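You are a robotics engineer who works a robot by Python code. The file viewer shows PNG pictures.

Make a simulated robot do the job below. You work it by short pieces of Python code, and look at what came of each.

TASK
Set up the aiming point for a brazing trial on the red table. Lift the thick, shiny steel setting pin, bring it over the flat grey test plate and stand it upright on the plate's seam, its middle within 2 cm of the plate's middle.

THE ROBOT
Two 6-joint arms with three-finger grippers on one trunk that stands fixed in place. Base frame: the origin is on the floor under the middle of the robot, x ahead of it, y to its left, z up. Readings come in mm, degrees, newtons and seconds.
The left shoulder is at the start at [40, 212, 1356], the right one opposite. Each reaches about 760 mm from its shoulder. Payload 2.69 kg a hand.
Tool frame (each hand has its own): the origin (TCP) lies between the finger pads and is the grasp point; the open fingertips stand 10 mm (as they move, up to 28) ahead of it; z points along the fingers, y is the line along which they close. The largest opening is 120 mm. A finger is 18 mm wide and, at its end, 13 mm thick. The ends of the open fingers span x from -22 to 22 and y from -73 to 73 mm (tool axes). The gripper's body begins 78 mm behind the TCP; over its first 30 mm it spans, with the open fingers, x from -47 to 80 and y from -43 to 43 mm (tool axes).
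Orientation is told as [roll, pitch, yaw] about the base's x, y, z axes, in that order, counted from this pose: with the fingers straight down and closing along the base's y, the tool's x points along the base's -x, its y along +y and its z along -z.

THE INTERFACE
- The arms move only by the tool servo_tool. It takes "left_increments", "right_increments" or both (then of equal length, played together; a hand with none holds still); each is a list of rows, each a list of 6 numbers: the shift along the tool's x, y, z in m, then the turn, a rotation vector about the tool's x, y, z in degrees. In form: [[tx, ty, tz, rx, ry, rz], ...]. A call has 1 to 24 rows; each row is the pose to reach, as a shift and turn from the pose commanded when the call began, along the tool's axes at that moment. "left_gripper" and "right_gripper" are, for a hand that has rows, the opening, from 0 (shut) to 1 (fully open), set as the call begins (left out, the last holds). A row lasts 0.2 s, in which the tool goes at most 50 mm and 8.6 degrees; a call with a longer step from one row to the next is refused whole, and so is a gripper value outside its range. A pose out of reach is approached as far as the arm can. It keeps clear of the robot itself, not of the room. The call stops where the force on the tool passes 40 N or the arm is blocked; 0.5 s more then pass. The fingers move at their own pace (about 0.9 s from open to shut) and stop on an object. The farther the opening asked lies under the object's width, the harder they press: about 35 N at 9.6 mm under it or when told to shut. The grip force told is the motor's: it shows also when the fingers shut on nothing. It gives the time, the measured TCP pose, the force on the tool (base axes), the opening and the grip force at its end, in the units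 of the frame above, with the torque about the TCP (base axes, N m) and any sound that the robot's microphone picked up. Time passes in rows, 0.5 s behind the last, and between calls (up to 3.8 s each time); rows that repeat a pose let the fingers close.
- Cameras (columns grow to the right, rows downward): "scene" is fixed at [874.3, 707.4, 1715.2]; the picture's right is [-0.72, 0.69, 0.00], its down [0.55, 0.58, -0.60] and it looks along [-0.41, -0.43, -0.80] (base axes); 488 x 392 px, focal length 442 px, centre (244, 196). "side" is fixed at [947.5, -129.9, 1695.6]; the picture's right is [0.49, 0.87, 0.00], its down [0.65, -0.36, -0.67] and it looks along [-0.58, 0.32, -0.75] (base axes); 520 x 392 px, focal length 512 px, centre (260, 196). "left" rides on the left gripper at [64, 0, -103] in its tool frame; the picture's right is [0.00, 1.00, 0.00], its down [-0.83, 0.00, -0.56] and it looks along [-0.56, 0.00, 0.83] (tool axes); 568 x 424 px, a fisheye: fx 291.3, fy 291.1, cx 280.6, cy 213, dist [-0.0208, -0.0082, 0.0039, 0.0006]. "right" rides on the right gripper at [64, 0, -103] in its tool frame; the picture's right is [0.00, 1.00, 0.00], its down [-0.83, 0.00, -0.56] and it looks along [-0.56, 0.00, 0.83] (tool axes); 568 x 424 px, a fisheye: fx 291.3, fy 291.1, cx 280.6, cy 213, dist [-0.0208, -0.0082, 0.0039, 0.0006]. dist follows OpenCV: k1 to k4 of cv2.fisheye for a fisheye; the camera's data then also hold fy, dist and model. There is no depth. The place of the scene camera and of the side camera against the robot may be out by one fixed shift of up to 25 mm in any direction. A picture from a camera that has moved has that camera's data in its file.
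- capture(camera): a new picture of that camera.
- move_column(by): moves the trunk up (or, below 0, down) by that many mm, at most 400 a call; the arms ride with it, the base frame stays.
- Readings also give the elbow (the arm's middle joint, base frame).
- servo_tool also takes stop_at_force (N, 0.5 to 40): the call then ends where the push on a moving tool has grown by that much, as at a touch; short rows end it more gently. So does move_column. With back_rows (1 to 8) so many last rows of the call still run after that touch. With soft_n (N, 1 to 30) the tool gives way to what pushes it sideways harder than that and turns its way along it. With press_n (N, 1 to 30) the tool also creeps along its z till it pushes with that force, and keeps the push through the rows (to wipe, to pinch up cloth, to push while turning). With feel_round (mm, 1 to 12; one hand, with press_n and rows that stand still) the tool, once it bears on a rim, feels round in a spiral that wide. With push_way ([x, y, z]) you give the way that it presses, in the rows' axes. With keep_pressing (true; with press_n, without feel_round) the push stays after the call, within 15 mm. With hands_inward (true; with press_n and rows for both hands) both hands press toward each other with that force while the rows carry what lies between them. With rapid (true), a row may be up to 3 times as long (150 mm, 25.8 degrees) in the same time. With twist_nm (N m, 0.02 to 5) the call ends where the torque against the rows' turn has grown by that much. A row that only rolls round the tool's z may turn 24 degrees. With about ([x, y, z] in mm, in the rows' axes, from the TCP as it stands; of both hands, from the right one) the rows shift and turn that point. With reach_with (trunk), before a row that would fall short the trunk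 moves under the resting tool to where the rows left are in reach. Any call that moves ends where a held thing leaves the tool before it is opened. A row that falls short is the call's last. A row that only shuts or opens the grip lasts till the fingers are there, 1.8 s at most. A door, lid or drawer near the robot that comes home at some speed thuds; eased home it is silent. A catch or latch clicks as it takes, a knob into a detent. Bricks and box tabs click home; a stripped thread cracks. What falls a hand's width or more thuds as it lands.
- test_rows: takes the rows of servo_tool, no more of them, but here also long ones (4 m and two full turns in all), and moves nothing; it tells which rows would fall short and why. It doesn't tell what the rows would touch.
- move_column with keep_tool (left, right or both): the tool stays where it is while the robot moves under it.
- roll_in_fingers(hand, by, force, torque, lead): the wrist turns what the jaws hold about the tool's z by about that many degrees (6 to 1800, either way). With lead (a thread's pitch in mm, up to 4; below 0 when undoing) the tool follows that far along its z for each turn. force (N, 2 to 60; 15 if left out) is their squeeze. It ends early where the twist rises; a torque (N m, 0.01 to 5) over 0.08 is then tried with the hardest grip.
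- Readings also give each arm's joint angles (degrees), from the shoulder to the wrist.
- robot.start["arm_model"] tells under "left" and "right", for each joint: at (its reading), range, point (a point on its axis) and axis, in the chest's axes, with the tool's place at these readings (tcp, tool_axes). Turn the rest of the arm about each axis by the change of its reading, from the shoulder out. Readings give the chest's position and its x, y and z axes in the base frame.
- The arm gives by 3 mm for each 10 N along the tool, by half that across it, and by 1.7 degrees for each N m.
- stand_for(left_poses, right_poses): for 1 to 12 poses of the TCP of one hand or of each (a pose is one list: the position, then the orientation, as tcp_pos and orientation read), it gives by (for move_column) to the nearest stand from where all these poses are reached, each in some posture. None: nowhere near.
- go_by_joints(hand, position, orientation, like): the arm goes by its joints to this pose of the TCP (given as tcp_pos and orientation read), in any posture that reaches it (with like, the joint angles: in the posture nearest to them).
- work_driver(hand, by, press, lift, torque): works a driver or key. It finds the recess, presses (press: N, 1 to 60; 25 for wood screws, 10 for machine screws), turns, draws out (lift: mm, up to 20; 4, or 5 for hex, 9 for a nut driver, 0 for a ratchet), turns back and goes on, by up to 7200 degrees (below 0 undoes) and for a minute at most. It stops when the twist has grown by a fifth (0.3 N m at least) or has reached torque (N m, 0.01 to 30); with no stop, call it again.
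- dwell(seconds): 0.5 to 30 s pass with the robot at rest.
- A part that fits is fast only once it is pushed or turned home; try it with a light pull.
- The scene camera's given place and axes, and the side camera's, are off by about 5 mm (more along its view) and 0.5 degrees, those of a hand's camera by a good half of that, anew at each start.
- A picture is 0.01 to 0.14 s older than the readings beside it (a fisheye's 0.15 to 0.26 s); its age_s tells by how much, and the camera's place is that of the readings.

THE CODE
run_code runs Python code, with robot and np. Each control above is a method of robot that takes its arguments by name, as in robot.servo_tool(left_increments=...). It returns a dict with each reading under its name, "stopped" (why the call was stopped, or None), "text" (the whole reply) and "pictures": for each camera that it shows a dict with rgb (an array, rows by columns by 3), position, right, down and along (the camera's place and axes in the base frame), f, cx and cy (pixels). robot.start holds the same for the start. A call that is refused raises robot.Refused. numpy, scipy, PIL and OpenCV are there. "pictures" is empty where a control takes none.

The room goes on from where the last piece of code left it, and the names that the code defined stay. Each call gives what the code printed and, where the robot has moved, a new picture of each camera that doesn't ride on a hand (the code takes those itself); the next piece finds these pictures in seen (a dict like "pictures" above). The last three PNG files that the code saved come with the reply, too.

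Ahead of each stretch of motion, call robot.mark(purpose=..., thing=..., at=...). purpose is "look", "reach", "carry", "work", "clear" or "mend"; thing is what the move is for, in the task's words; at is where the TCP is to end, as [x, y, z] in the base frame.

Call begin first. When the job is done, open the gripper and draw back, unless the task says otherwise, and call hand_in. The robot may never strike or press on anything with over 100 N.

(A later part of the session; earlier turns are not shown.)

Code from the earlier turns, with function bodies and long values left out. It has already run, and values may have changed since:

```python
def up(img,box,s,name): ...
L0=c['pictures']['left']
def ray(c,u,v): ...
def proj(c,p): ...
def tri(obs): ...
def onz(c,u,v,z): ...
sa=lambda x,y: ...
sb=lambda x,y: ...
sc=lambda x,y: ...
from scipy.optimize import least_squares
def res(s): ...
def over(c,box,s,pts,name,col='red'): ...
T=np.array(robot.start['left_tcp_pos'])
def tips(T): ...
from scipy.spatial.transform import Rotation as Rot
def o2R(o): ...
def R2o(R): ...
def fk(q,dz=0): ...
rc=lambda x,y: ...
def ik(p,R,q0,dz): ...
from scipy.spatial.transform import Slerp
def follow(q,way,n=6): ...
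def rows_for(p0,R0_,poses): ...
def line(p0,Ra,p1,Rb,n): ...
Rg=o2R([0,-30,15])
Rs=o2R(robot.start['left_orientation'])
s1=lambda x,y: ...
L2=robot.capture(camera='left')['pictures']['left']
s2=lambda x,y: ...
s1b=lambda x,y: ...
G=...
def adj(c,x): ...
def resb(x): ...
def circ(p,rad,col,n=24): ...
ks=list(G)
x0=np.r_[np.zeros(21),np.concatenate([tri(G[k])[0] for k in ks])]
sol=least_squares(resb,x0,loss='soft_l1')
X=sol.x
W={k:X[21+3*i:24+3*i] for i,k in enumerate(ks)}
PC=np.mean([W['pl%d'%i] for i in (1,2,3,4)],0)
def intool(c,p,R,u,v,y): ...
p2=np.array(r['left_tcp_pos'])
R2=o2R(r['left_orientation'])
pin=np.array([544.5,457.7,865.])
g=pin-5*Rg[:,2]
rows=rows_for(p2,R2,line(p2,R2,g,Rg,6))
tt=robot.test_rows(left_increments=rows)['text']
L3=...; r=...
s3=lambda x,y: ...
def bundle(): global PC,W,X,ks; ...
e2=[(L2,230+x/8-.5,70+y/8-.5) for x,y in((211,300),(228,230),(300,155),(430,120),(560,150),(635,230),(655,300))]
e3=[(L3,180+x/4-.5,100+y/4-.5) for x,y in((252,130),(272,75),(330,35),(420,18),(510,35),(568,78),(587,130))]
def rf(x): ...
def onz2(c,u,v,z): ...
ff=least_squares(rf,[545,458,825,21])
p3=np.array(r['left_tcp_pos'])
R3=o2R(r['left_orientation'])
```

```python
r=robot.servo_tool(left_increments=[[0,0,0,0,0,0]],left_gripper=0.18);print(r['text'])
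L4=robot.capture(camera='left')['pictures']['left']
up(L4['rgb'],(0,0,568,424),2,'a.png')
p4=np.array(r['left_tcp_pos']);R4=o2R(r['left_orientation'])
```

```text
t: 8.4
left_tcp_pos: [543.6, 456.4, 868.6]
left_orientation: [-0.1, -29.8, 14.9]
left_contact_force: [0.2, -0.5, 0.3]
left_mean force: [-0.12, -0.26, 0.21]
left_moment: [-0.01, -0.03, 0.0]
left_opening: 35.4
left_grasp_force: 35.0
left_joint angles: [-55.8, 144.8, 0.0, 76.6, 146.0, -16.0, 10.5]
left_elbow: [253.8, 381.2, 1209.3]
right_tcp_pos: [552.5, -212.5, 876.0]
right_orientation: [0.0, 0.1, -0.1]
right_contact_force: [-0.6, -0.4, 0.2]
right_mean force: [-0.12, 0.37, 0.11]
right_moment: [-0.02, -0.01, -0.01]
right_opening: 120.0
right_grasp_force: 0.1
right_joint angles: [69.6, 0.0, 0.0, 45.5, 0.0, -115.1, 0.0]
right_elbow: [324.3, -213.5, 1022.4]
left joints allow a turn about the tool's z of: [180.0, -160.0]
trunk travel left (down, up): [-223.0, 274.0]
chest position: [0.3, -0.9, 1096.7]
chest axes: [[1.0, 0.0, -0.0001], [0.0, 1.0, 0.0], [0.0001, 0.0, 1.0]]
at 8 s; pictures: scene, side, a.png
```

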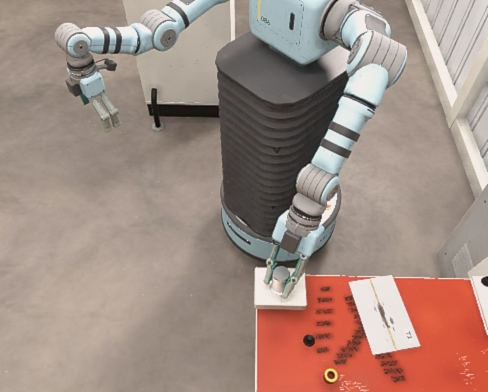

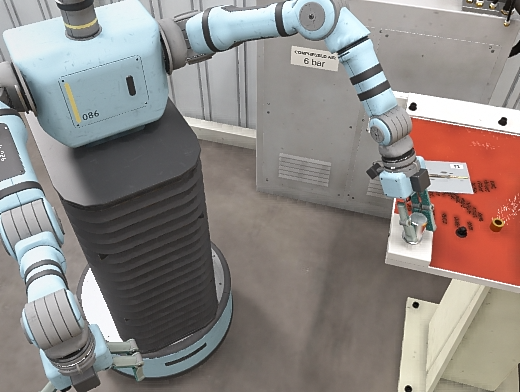

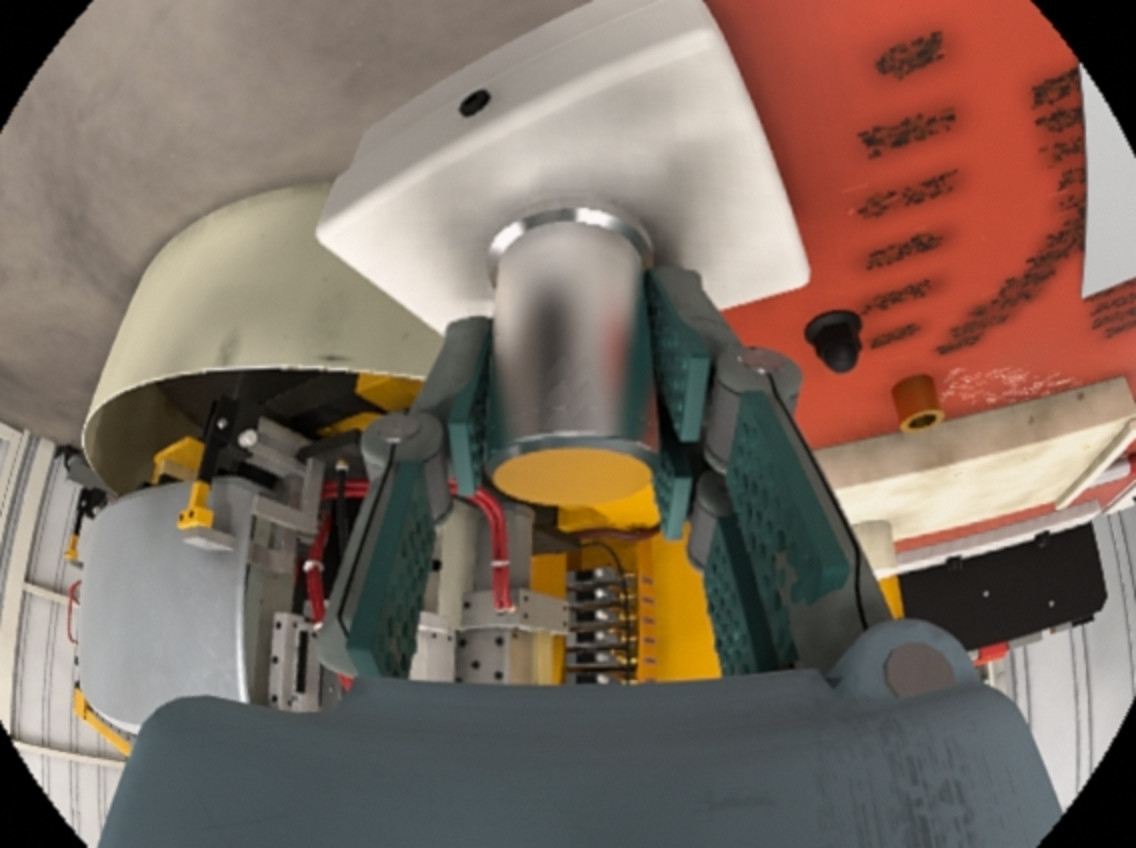

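```python
goal=np.array([420,645.2,802.]);base_t=R4.T@(np.array([544.8,458.0,824])-p4)
Rp=Rot.from_euler('z',20,degrees=True).as_matrix()@R4
place=goal-Rp@base_t;hover=place+[0,0,20]
def bez(Ps,t):
    Ps=[np.array(p,float) for p in Ps]
    while len(Ps)>1: Ps=[a*(1-t)+b*t for a,b in zip(Ps[:-1],Ps[1:])]
    return Ps[0]
a=p4+[0,0,30]
pts=np.array([p4+(a-p4)*t for t in np.linspace(0,1,20,endpoint=False)]+[bez([a,a+[0,0,55],hover+[0,0,80],hover],t) for t in np.linspace(0,1,200)])
sarc=np.r_[0,np.cumsum(np.linalg.norm(np.diff(pts,axis=0),axis=1))]
sl=Slerp([0,1],Rot.from_matrix([R4,Rp]));poses=[]
for t in np.linspace(0,1,16)[1:]:
    e=t*t*(3-2*t)*sarc[-1];p=np.array([np.interp(e,sarc,pts[:,i]) for i in range(3)])
    f=np.clip(np.linalg.norm((p-p4)[:2])/np.linalg.norm((hover-p4)[:2]),0,1)
    poses.append((p,sl(f).as_matrix()))
rows=rows_for(p4,R4,poses)
tt=robot.test_rows(left_increments=rows)['text'];print(tt,place)
if 'every row' in tt:
    robot.mark(purpose='carry',thing='steel setting pin',at=[float(v) for v in place.round(0)])
    r=robot.servo_tool(left_increments=rows);print(r['text'])
    L5=robot.capture(camera='left')['pictures']['left']
    up(L5['rgb'],(0,0,568,424),2,'a.png')
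    p5=np.array(r['left_tcp_pos']);R5=o2R(r['left_orientation'])
```

```text
every row is in reach [419.41960108 643.28606763 846.6       ]
t: 12.4
left_tcp_pos: [417.8, 643.2, 866.7]
left_orientation: [-0.3, -30.0, 35.3]
left_contact_force: [0.3, 0.1, -3.7]
left_moment: [0.0, 0.01, 0.0]
left_opening: 35.4
left_grasp_force: 34.7
left_joint angles: [-40.7, 113.2, 0.0, 70.2, 112.4, -30.5, 23.9]
left_elbow: [136.3, 479.8, 1165.5]
right_tcp_pos: [553.3, -210.2, 876.6]
right_orientation: [-0.1, 0.1, -0.1]
right_contact_force: [0.0, 0.3, -0.1]
right_moment: [0.02, -0.02, 0.01]
right_opening: 120.0
right_grasp_force: 0.1
right_joint angles: [69.6, 0.0, 0.0, 45.5, 0.0, -115.1, 0.0]
right_elbow: [324.3, -213.5, 1022.4]
left joints allow a turn about the tool's z of: [190.0, -150.0]
trunk travel left (down, up): [-223.0, 274.0]
chest position: [1.2, 1.3, 1097.2]
chest axes: [[1.0, 0.0, -0.0007], [0.0, 1.0, -0.001], [0.0007, 0.001, 1.0]]
at 12 s; pictures: scene, side, a.png
```

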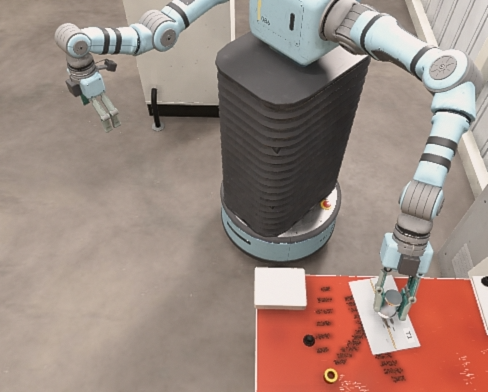

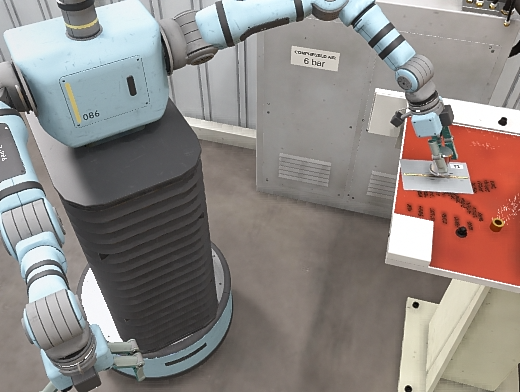

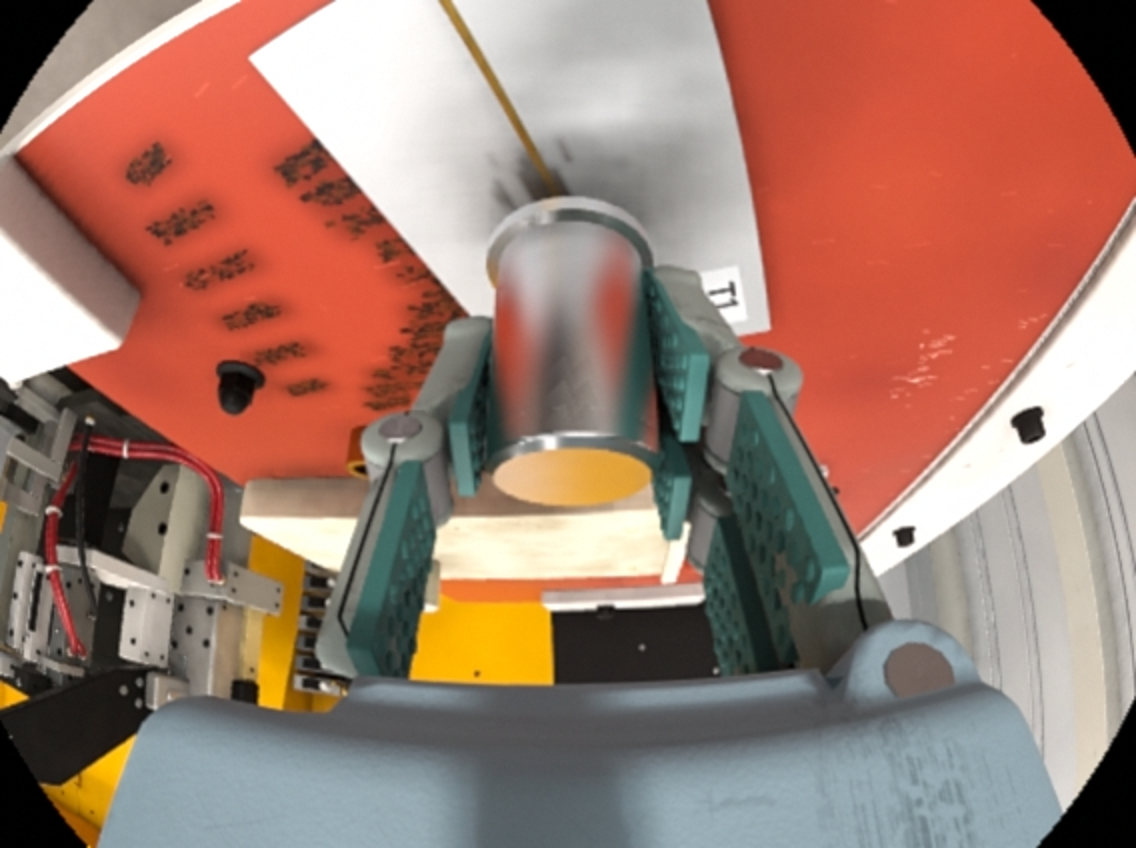

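```python
s5=lambda x,y:(L5,x/2-.5,y/2-.5)
G['pl1'].append(s5(248,58));G['pl3'].append(s5(770,330))
bundle()
pb=p5+R5@base_t;print('pin base',pb)
pts=[(W[k],'lime') for k in('pl1','pl2','pl3','pl4')]+[(W['seamA']*(1-t)+W['seamB']*t,'blue') for t in np.linspace(0,1,11)]+circ([pb[0],pb[1],802],21,'red')+circ(pb,21,'cyan')
over(adj(L5,X),(100,0,420,280),4,pts,'a.png')
over(adj(seen['scene'],X),(335,255,435,365),9,pts+circ(pb+[0,0,60],17.5,'magenta'),'b.png')
```

```text
[  9.11  -2.15 -17.92  -1.14  -0.07  -1.63  -0.03  -0.    -0.12   1.81
  -0.08   0.7    0.1   -0.02   0.03  -0.31   0.87  -1.28  -0.06   0.2
   0.02] 3.7350003952320776 0.7371487140524493
pintop [545.6 458.  885.6]
pl1 [416.2 549.2 803.1]
pl2 [335.3 605.8 805.3]
pl3 [423.4 737.6 803.8]
pl4 [505.9 683.6 801.7]
seamA [378.5 579.5 804.6]
seamB [464.3 707.8 803.3]
blk1 [550.6 392.2 823.5]
blk3 [534.7 525.9 825.6]
blk4 [612. 452. 826.]
hole [519.9 427.9 800.7]
brass [602.7 651.1 820.8]
plate [420.1934636  644.0464855  803.46800764] [421.38473072 643.63179386 803.95775209]
pin base [418.5753846  645.09658577 822.10222269]
at 12 s; pictures: a.png, b.png
```

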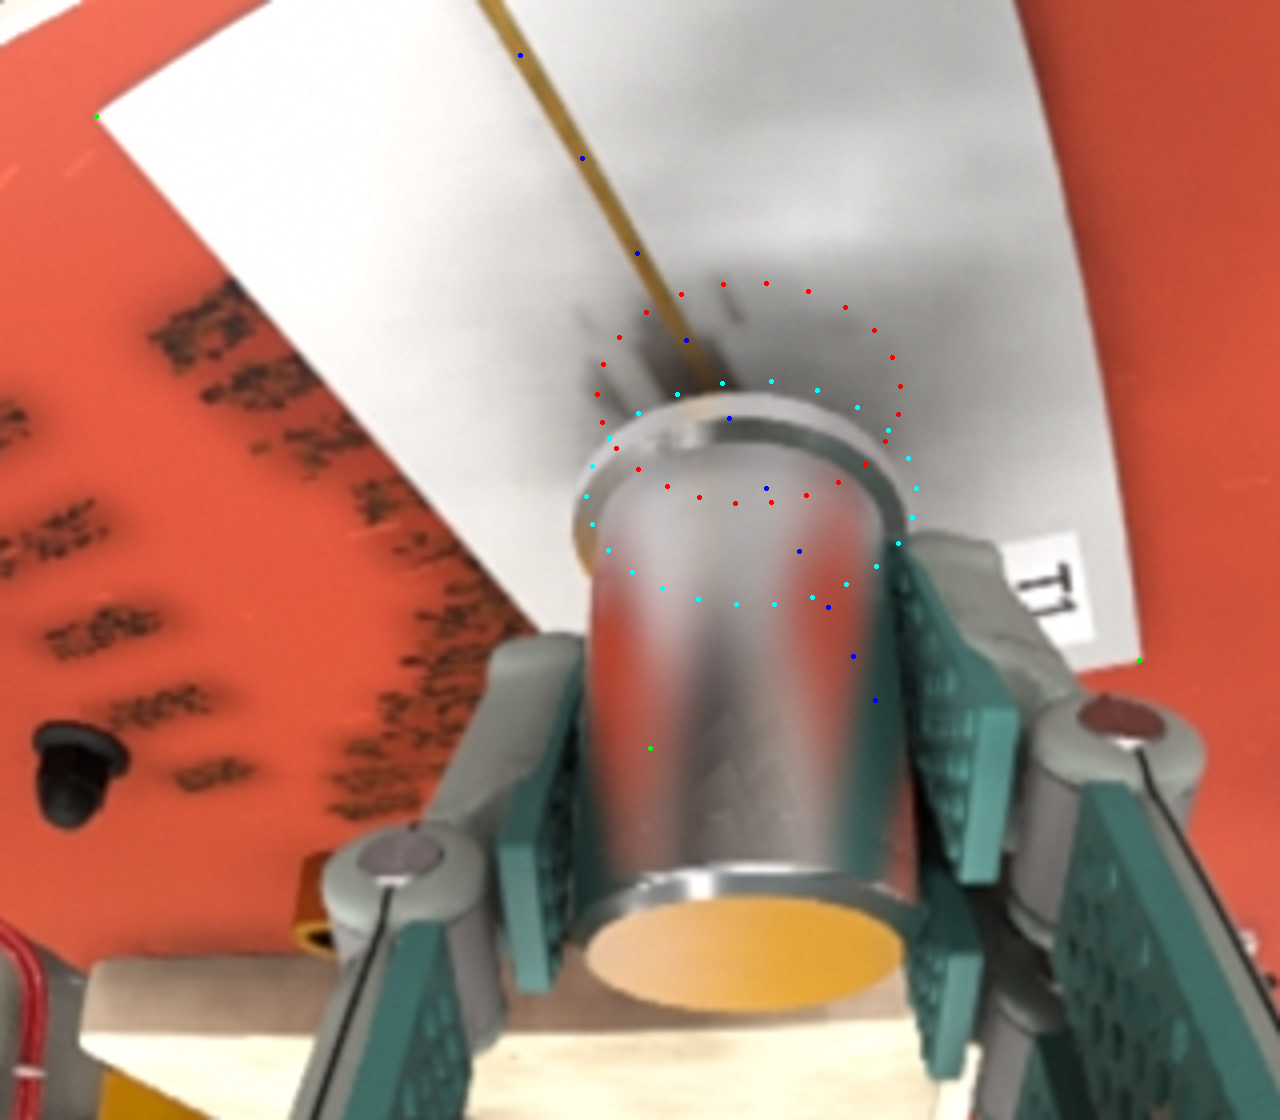

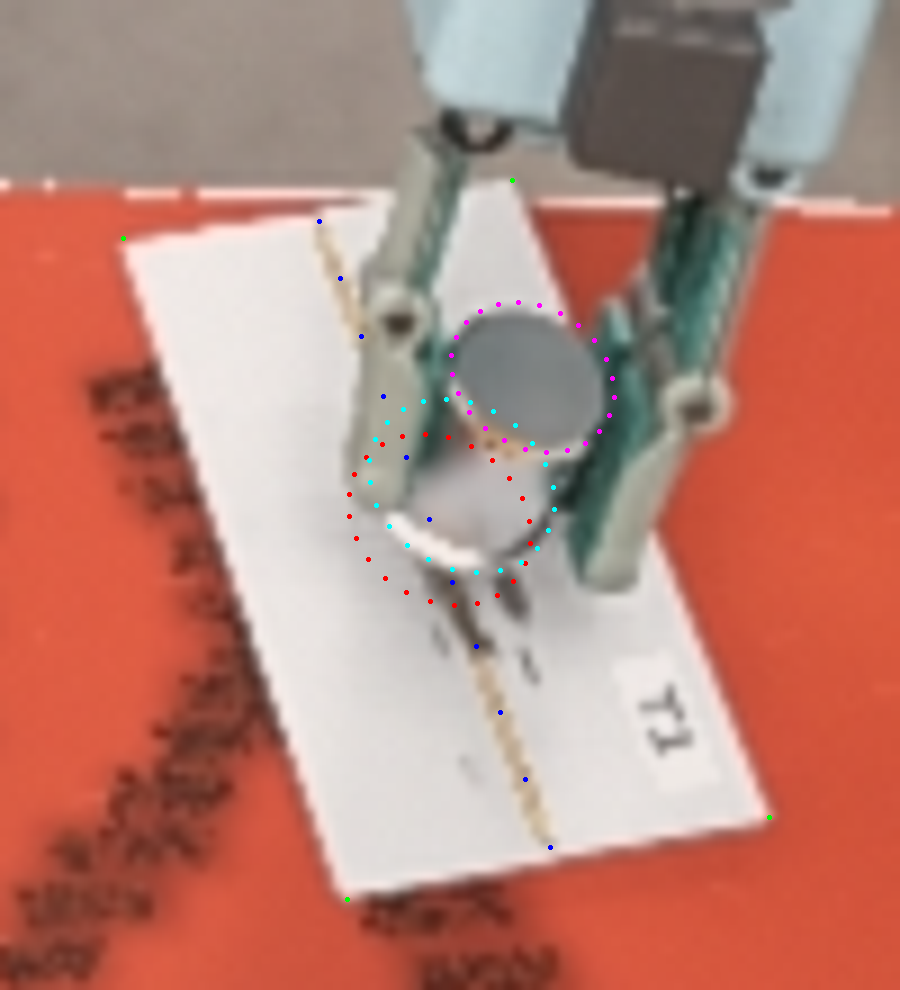

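```python
dzs=[4,8,12,15,17,18.5,20,21.5,23,24.5,26]
poses=[(p5+np.array([1.2*min(1,d/12),-0.6*min(1,d/12),-d]),R5) for d in dzs]
r=robot.servo_tool(left_increments=rows_for(p5,R5,poses),stop_at_force=4);print(r['text'])
L6=robot.capture(camera='left')['pictures']['left']
up(L6['rgb'],(0,0,568,424),2,'a.png')
p6=np.array(r['left_tcp_pos']);R6=o2R(r['left_orientation'])
```

```text
t: 14.8
left_tcp_pos: [418.9, 644.2, 847.2]
left_orientation: [-0.2, -30.0, 35.2]
left_contact_force: [-0.2, 0.1, -4.6]
left_moment: [0.03, -0.01, -0.01]
left_opening: 35.4
left_grasp_force: 34.6
left_joint angles: [-46.2, 114.5, 0.0, 69.3, 116.4, -26.1, 22.6]
left_elbow: [147.1, 480.6, 1158.1]
right_tcp_pos: [553.3, -210.4, 876.7]
right_orientation: [0.0, 0.1, -0.1]
right_contact_force: [0.0, 0.1, 0.3]
right_moment: [0.01, 0.02, -0.01]
right_opening: 120.0
right_grasp_force: 0.0
right_joint angles: [69.6, 0.0, 0.0, 45.5, 0.0, -115.1, 0.0]
right_elbow: [324.3, -213.5, 1022.4]
left joints allow a turn about the tool's z of: [190.0, -150.0]
trunk travel left (down, up): [-224.0, 274.0]
chest position: [1.1, 1.1, 1097.1]
chest axes: [[1.0, 0.0, -0.0006], [0.0, 1.0, -0.0008], [0.0006, 0.0008, 1.0]]
stopped in row 9 (left hand): the force on the tool changed by as much as was asked; the commanded pose now lies on the row's line, as far along as the tool got
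at 15 s; pictures: scene, side, a.png
```

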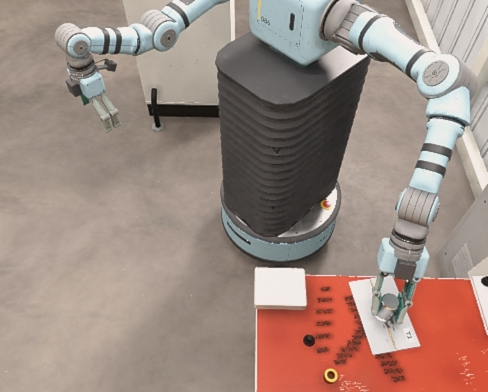

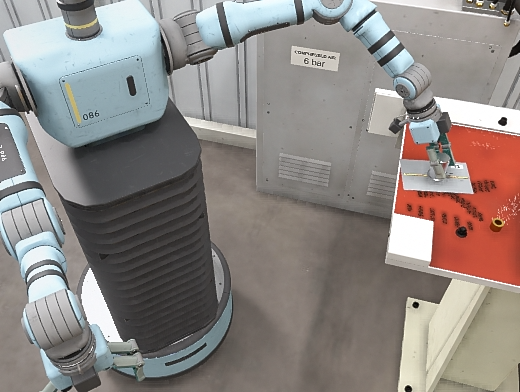

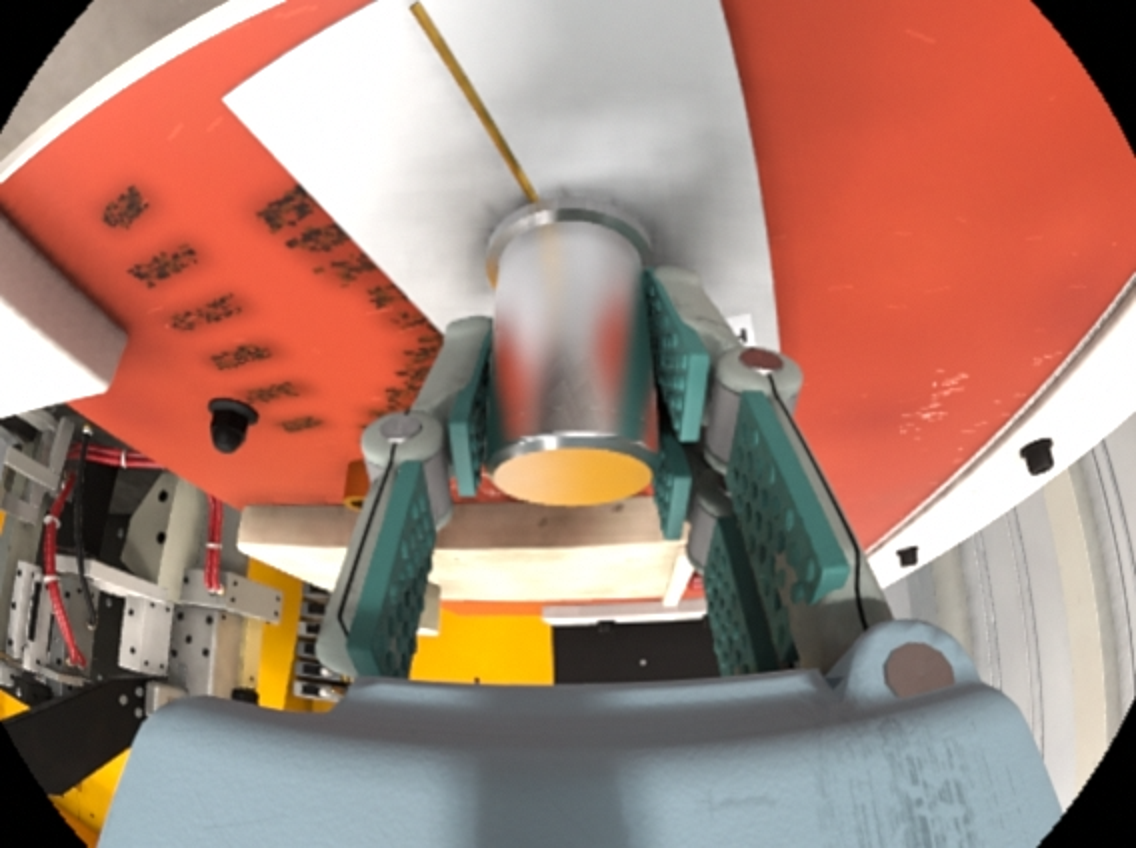

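```python
r=robot.servo_tool(left_increments=rows_for(p6,R6,[(p6+[0,0,-1.5],R6)]))
print({k:r[k] for k in('left_tcp_pos','left_orientation','left_contact_force','left_moment','left_opening','stopped')})
p7=np.array(r['left_tcp_pos']);R7=o2R(r['left_orientation'])
back=p7-110*R7[:,2]+[0,0,15]
rows=rows_for(p7,R7,[(p7,R7)]*2+line(p7,R7,back,R7,6))
print(back,robot.test_rows(left_increments=rows)['text'])
```

```text
{'left_tcp_pos': [418.9, 644.2, 847.1], 'left_orientation': [-0.2, -30.0, 35.2], 'left_contact_force': [0.3, -0.1, -2.2], 'left_moment': [-0.03, -0.02, -0.02], 'left_opening': 35.4, 'stopped': None}
[373.73597073 612.81017624 957.36221404] left hand would fall short: row 6, 7, 8 (row 6: the arm can't take that pose from this posture; short by 19.0 mm and 0.0 degrees; the last pose is in reach with the trunk moved by -50.0 mm; with reach_with the robot looks for a place from which the rows are in reach)
at 15 s; pictures: scene, side
```

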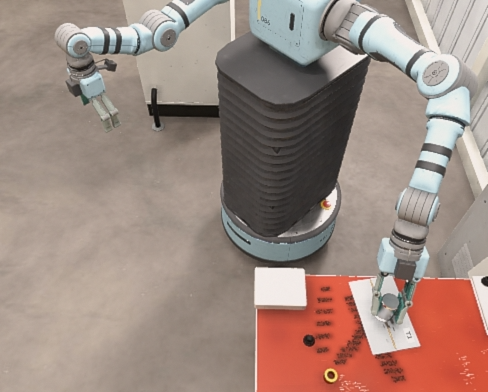

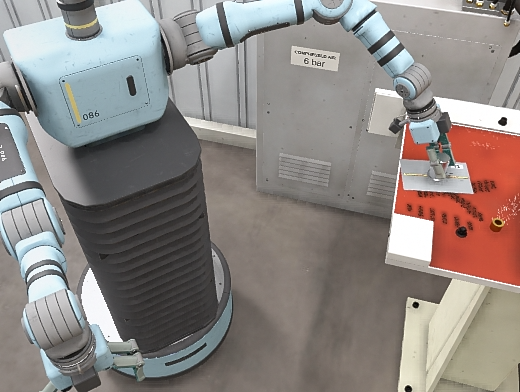

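```python
for d in ([0,0,120],[-15,-10,120],[-25,-18,110],[0,-20,120],[10,-30,120]):
    back=p7+d
    rows=rows_for(p7,R7,[(p7,R7)]*2+line(p7,R7,back,R7,6))
    print(d,robot.test_rows(left_increments=rows)['text'],follow(r['left_joint angles'],[(p7,r['left_orientation'],-260),(back,r['left_orientation'],-260)]))
```

```text
[0, 0, 120] every row is in reach [(array([-24., 115.,  68., 112., -48.,  19.]), np.float64(0.0), array([ 116.,  477., 1199.]))]
[-15, -10, 120] every row is in reach [(array([-14., 109.,  75.,  99., -54.,  26.]), np.float64(0.0), array([  89.,  489., 1183.]))]
[-25, -18, 110] every row is in reach [(array([ -5., 102.,  81.,  88., -61.,  30.]), np.float64(0.0), array([  72.,  499., 1153.]))]
[0, -20, 120] every row is in reach [(array([-20., 114.,  75., 105., -49.,  27.]), np.float64(0.0), array([ 106.,  479., 1199.]))]
[10, -30, 120] every row is in reach [(array([-23., 117.,  75., 107., -47.,  29.]), np.float64(0.0), array([ 117.,  473., 1208.]))]
at 15 s; pictures: scene, side
```

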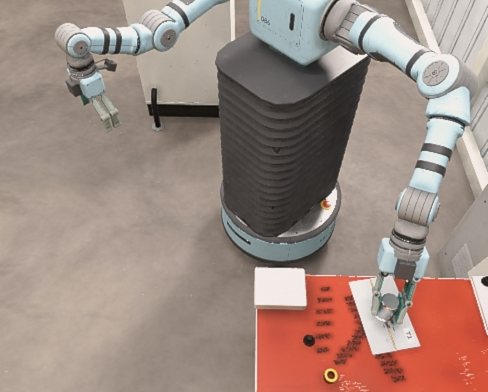

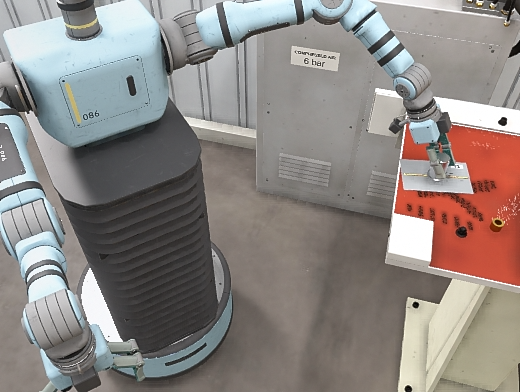

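```python
back=p7+[-12,-9,130]
rows=rows_for(p7,R7,[(p7,R7)]*3+line(p7,R7,back,R7,6))
tt=robot.test_rows(left_increments=rows)['text'];print(tt)
if 'every row' in tt:
    robot.mark(purpose='clear',thing='steel setting pin',at=[float(v) for v in back.round(0)])
    r=robot.servo_tool(left_increments=rows,left_gripper=1.0);print(r['text'])
    L7=robot.capture(camera='left')['pictures']['left']
    S7=robot.capture(camera='scene')['pictures']['scene'];D7=robot.capture(camera='side')['pictures']['side']
    up(L7['rgb'],(0,0,568,424),2,'c.png')
    pts=circ(PC,21,'red',12)+circ(PC+[0,0,60],17.5,'blue',12)+[(W[k],'lime') for k in('pl1','pl2','pl3','pl4','brass')]
    over(adj(S7,X),(240,250,488,392),5,pts,'a.png');over(adj(D7,X),(370,130,520,290),6,pts,'b.png')
```

```text
every row is in reach
t: 18.3
left_tcp_pos: [407.6, 633.1, 976.4]
left_orientation: [-0.2, -30.0, 35.2]
left_contact_force: [-0.2, 0.1, 0.2]
left_moment: [-0.03, -0.05, 0.0]
left_opening: 120.1
left_grasp_force: 0.1
left_joint angles: [-14.6, 111.1, 0.0, 74.4, 101.7, -53.6, 25.3]
left_elbow: [92.1, 485.3, 1189.4]
right_tcp_pos: [552.2, -213.3, 875.7]
right_orientation: [0.0, 0.1, -0.1]
right_contact_force: [0.6, 0.0, -0.2]
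right_moment: [-0.02, 0.03, 0.0]
right_opening: 120.0
right_grasp_force: 0.0
right_joint angles: [69.6, 0.0, 0.0, 45.5, 0.0, -115.1, 0.0]
right_elbow: [324.3, -213.5, 1022.4]
left joints allow a turn about the tool's z of: [190.0, -140.0]
trunk travel left (down, up): [-224.0, 274.0]
chest position: [-0.2, 0.1, 1097.5]
chest axes: [[1.0, 0.0, -0.0003], [0.0, 1.0, -0.0003], [0.0003, 0.0003, 1.0]]
at 18 s; pictures: scene, side, c.png, a.png, b.png
```

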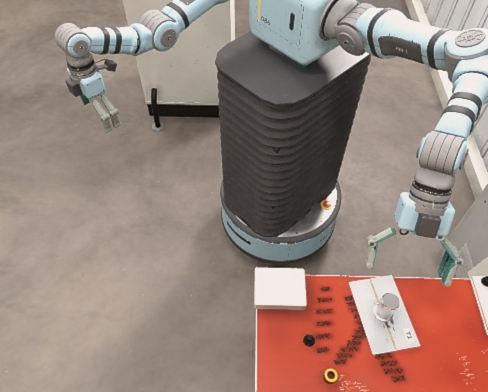

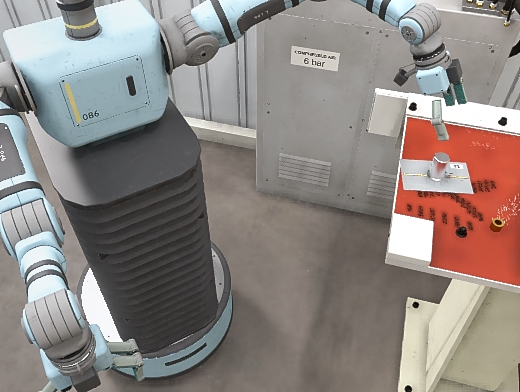

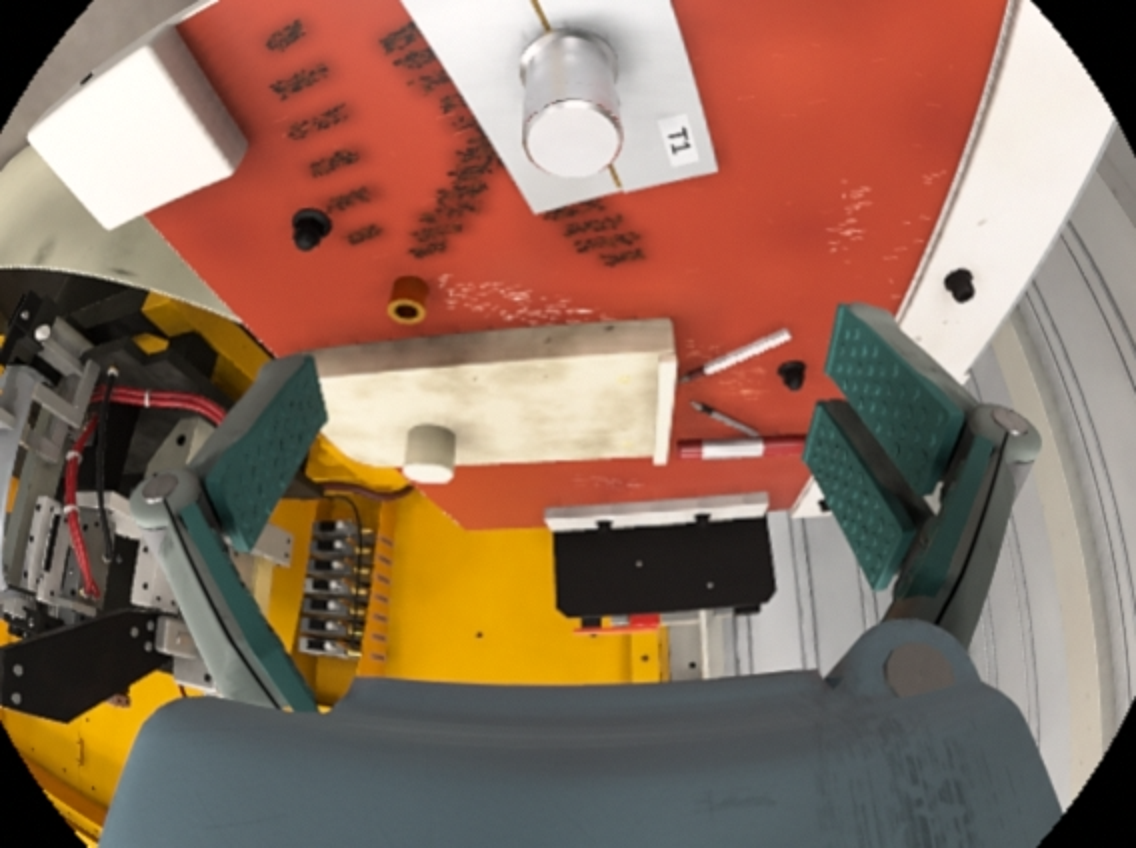

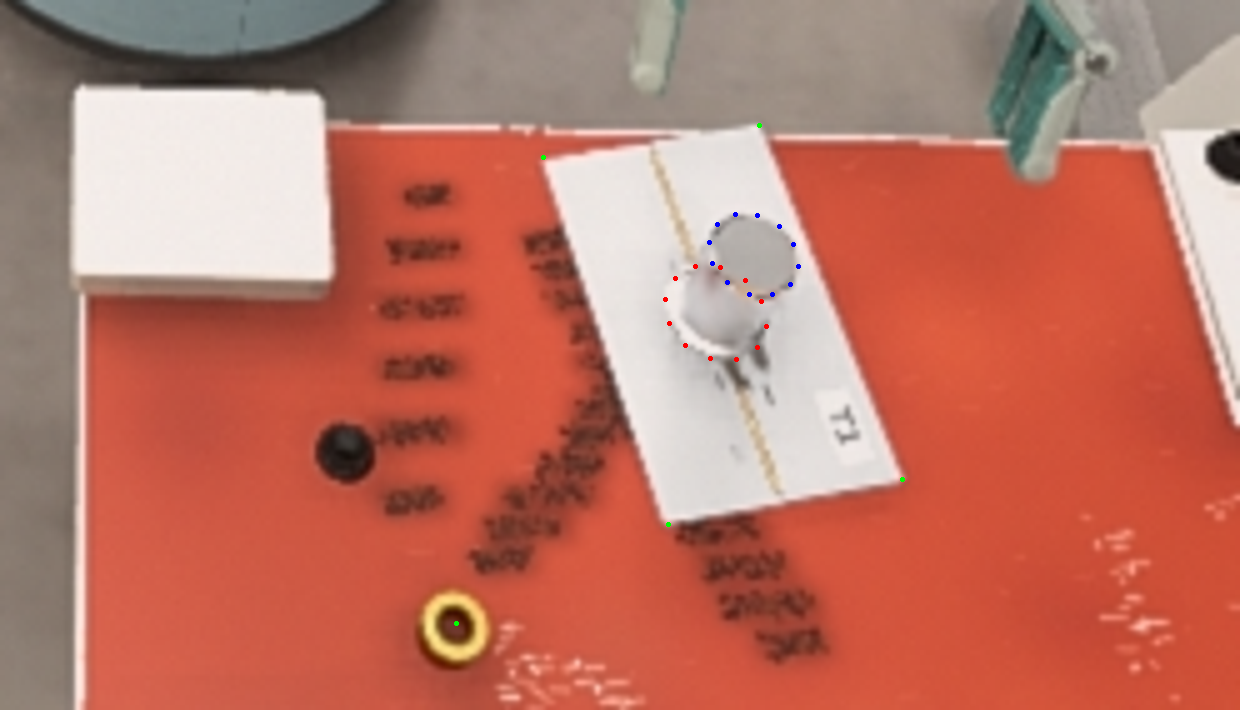

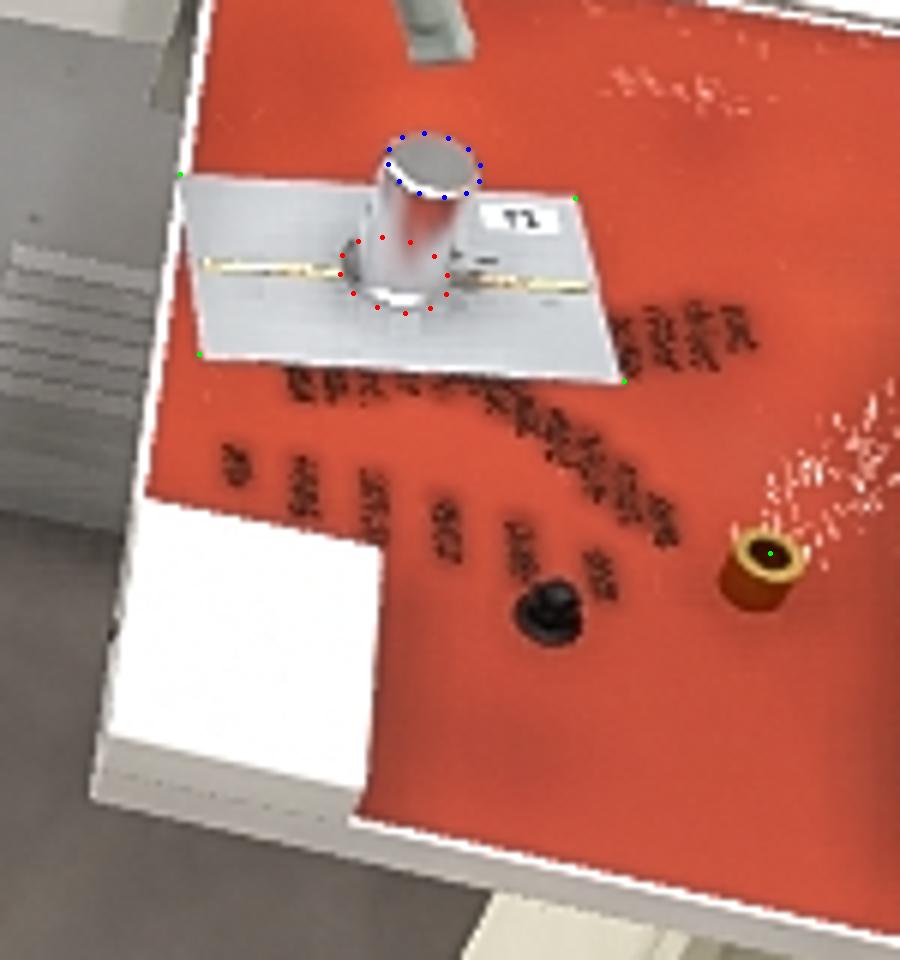

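Request:
hand_in()

```text
Handed in.
```

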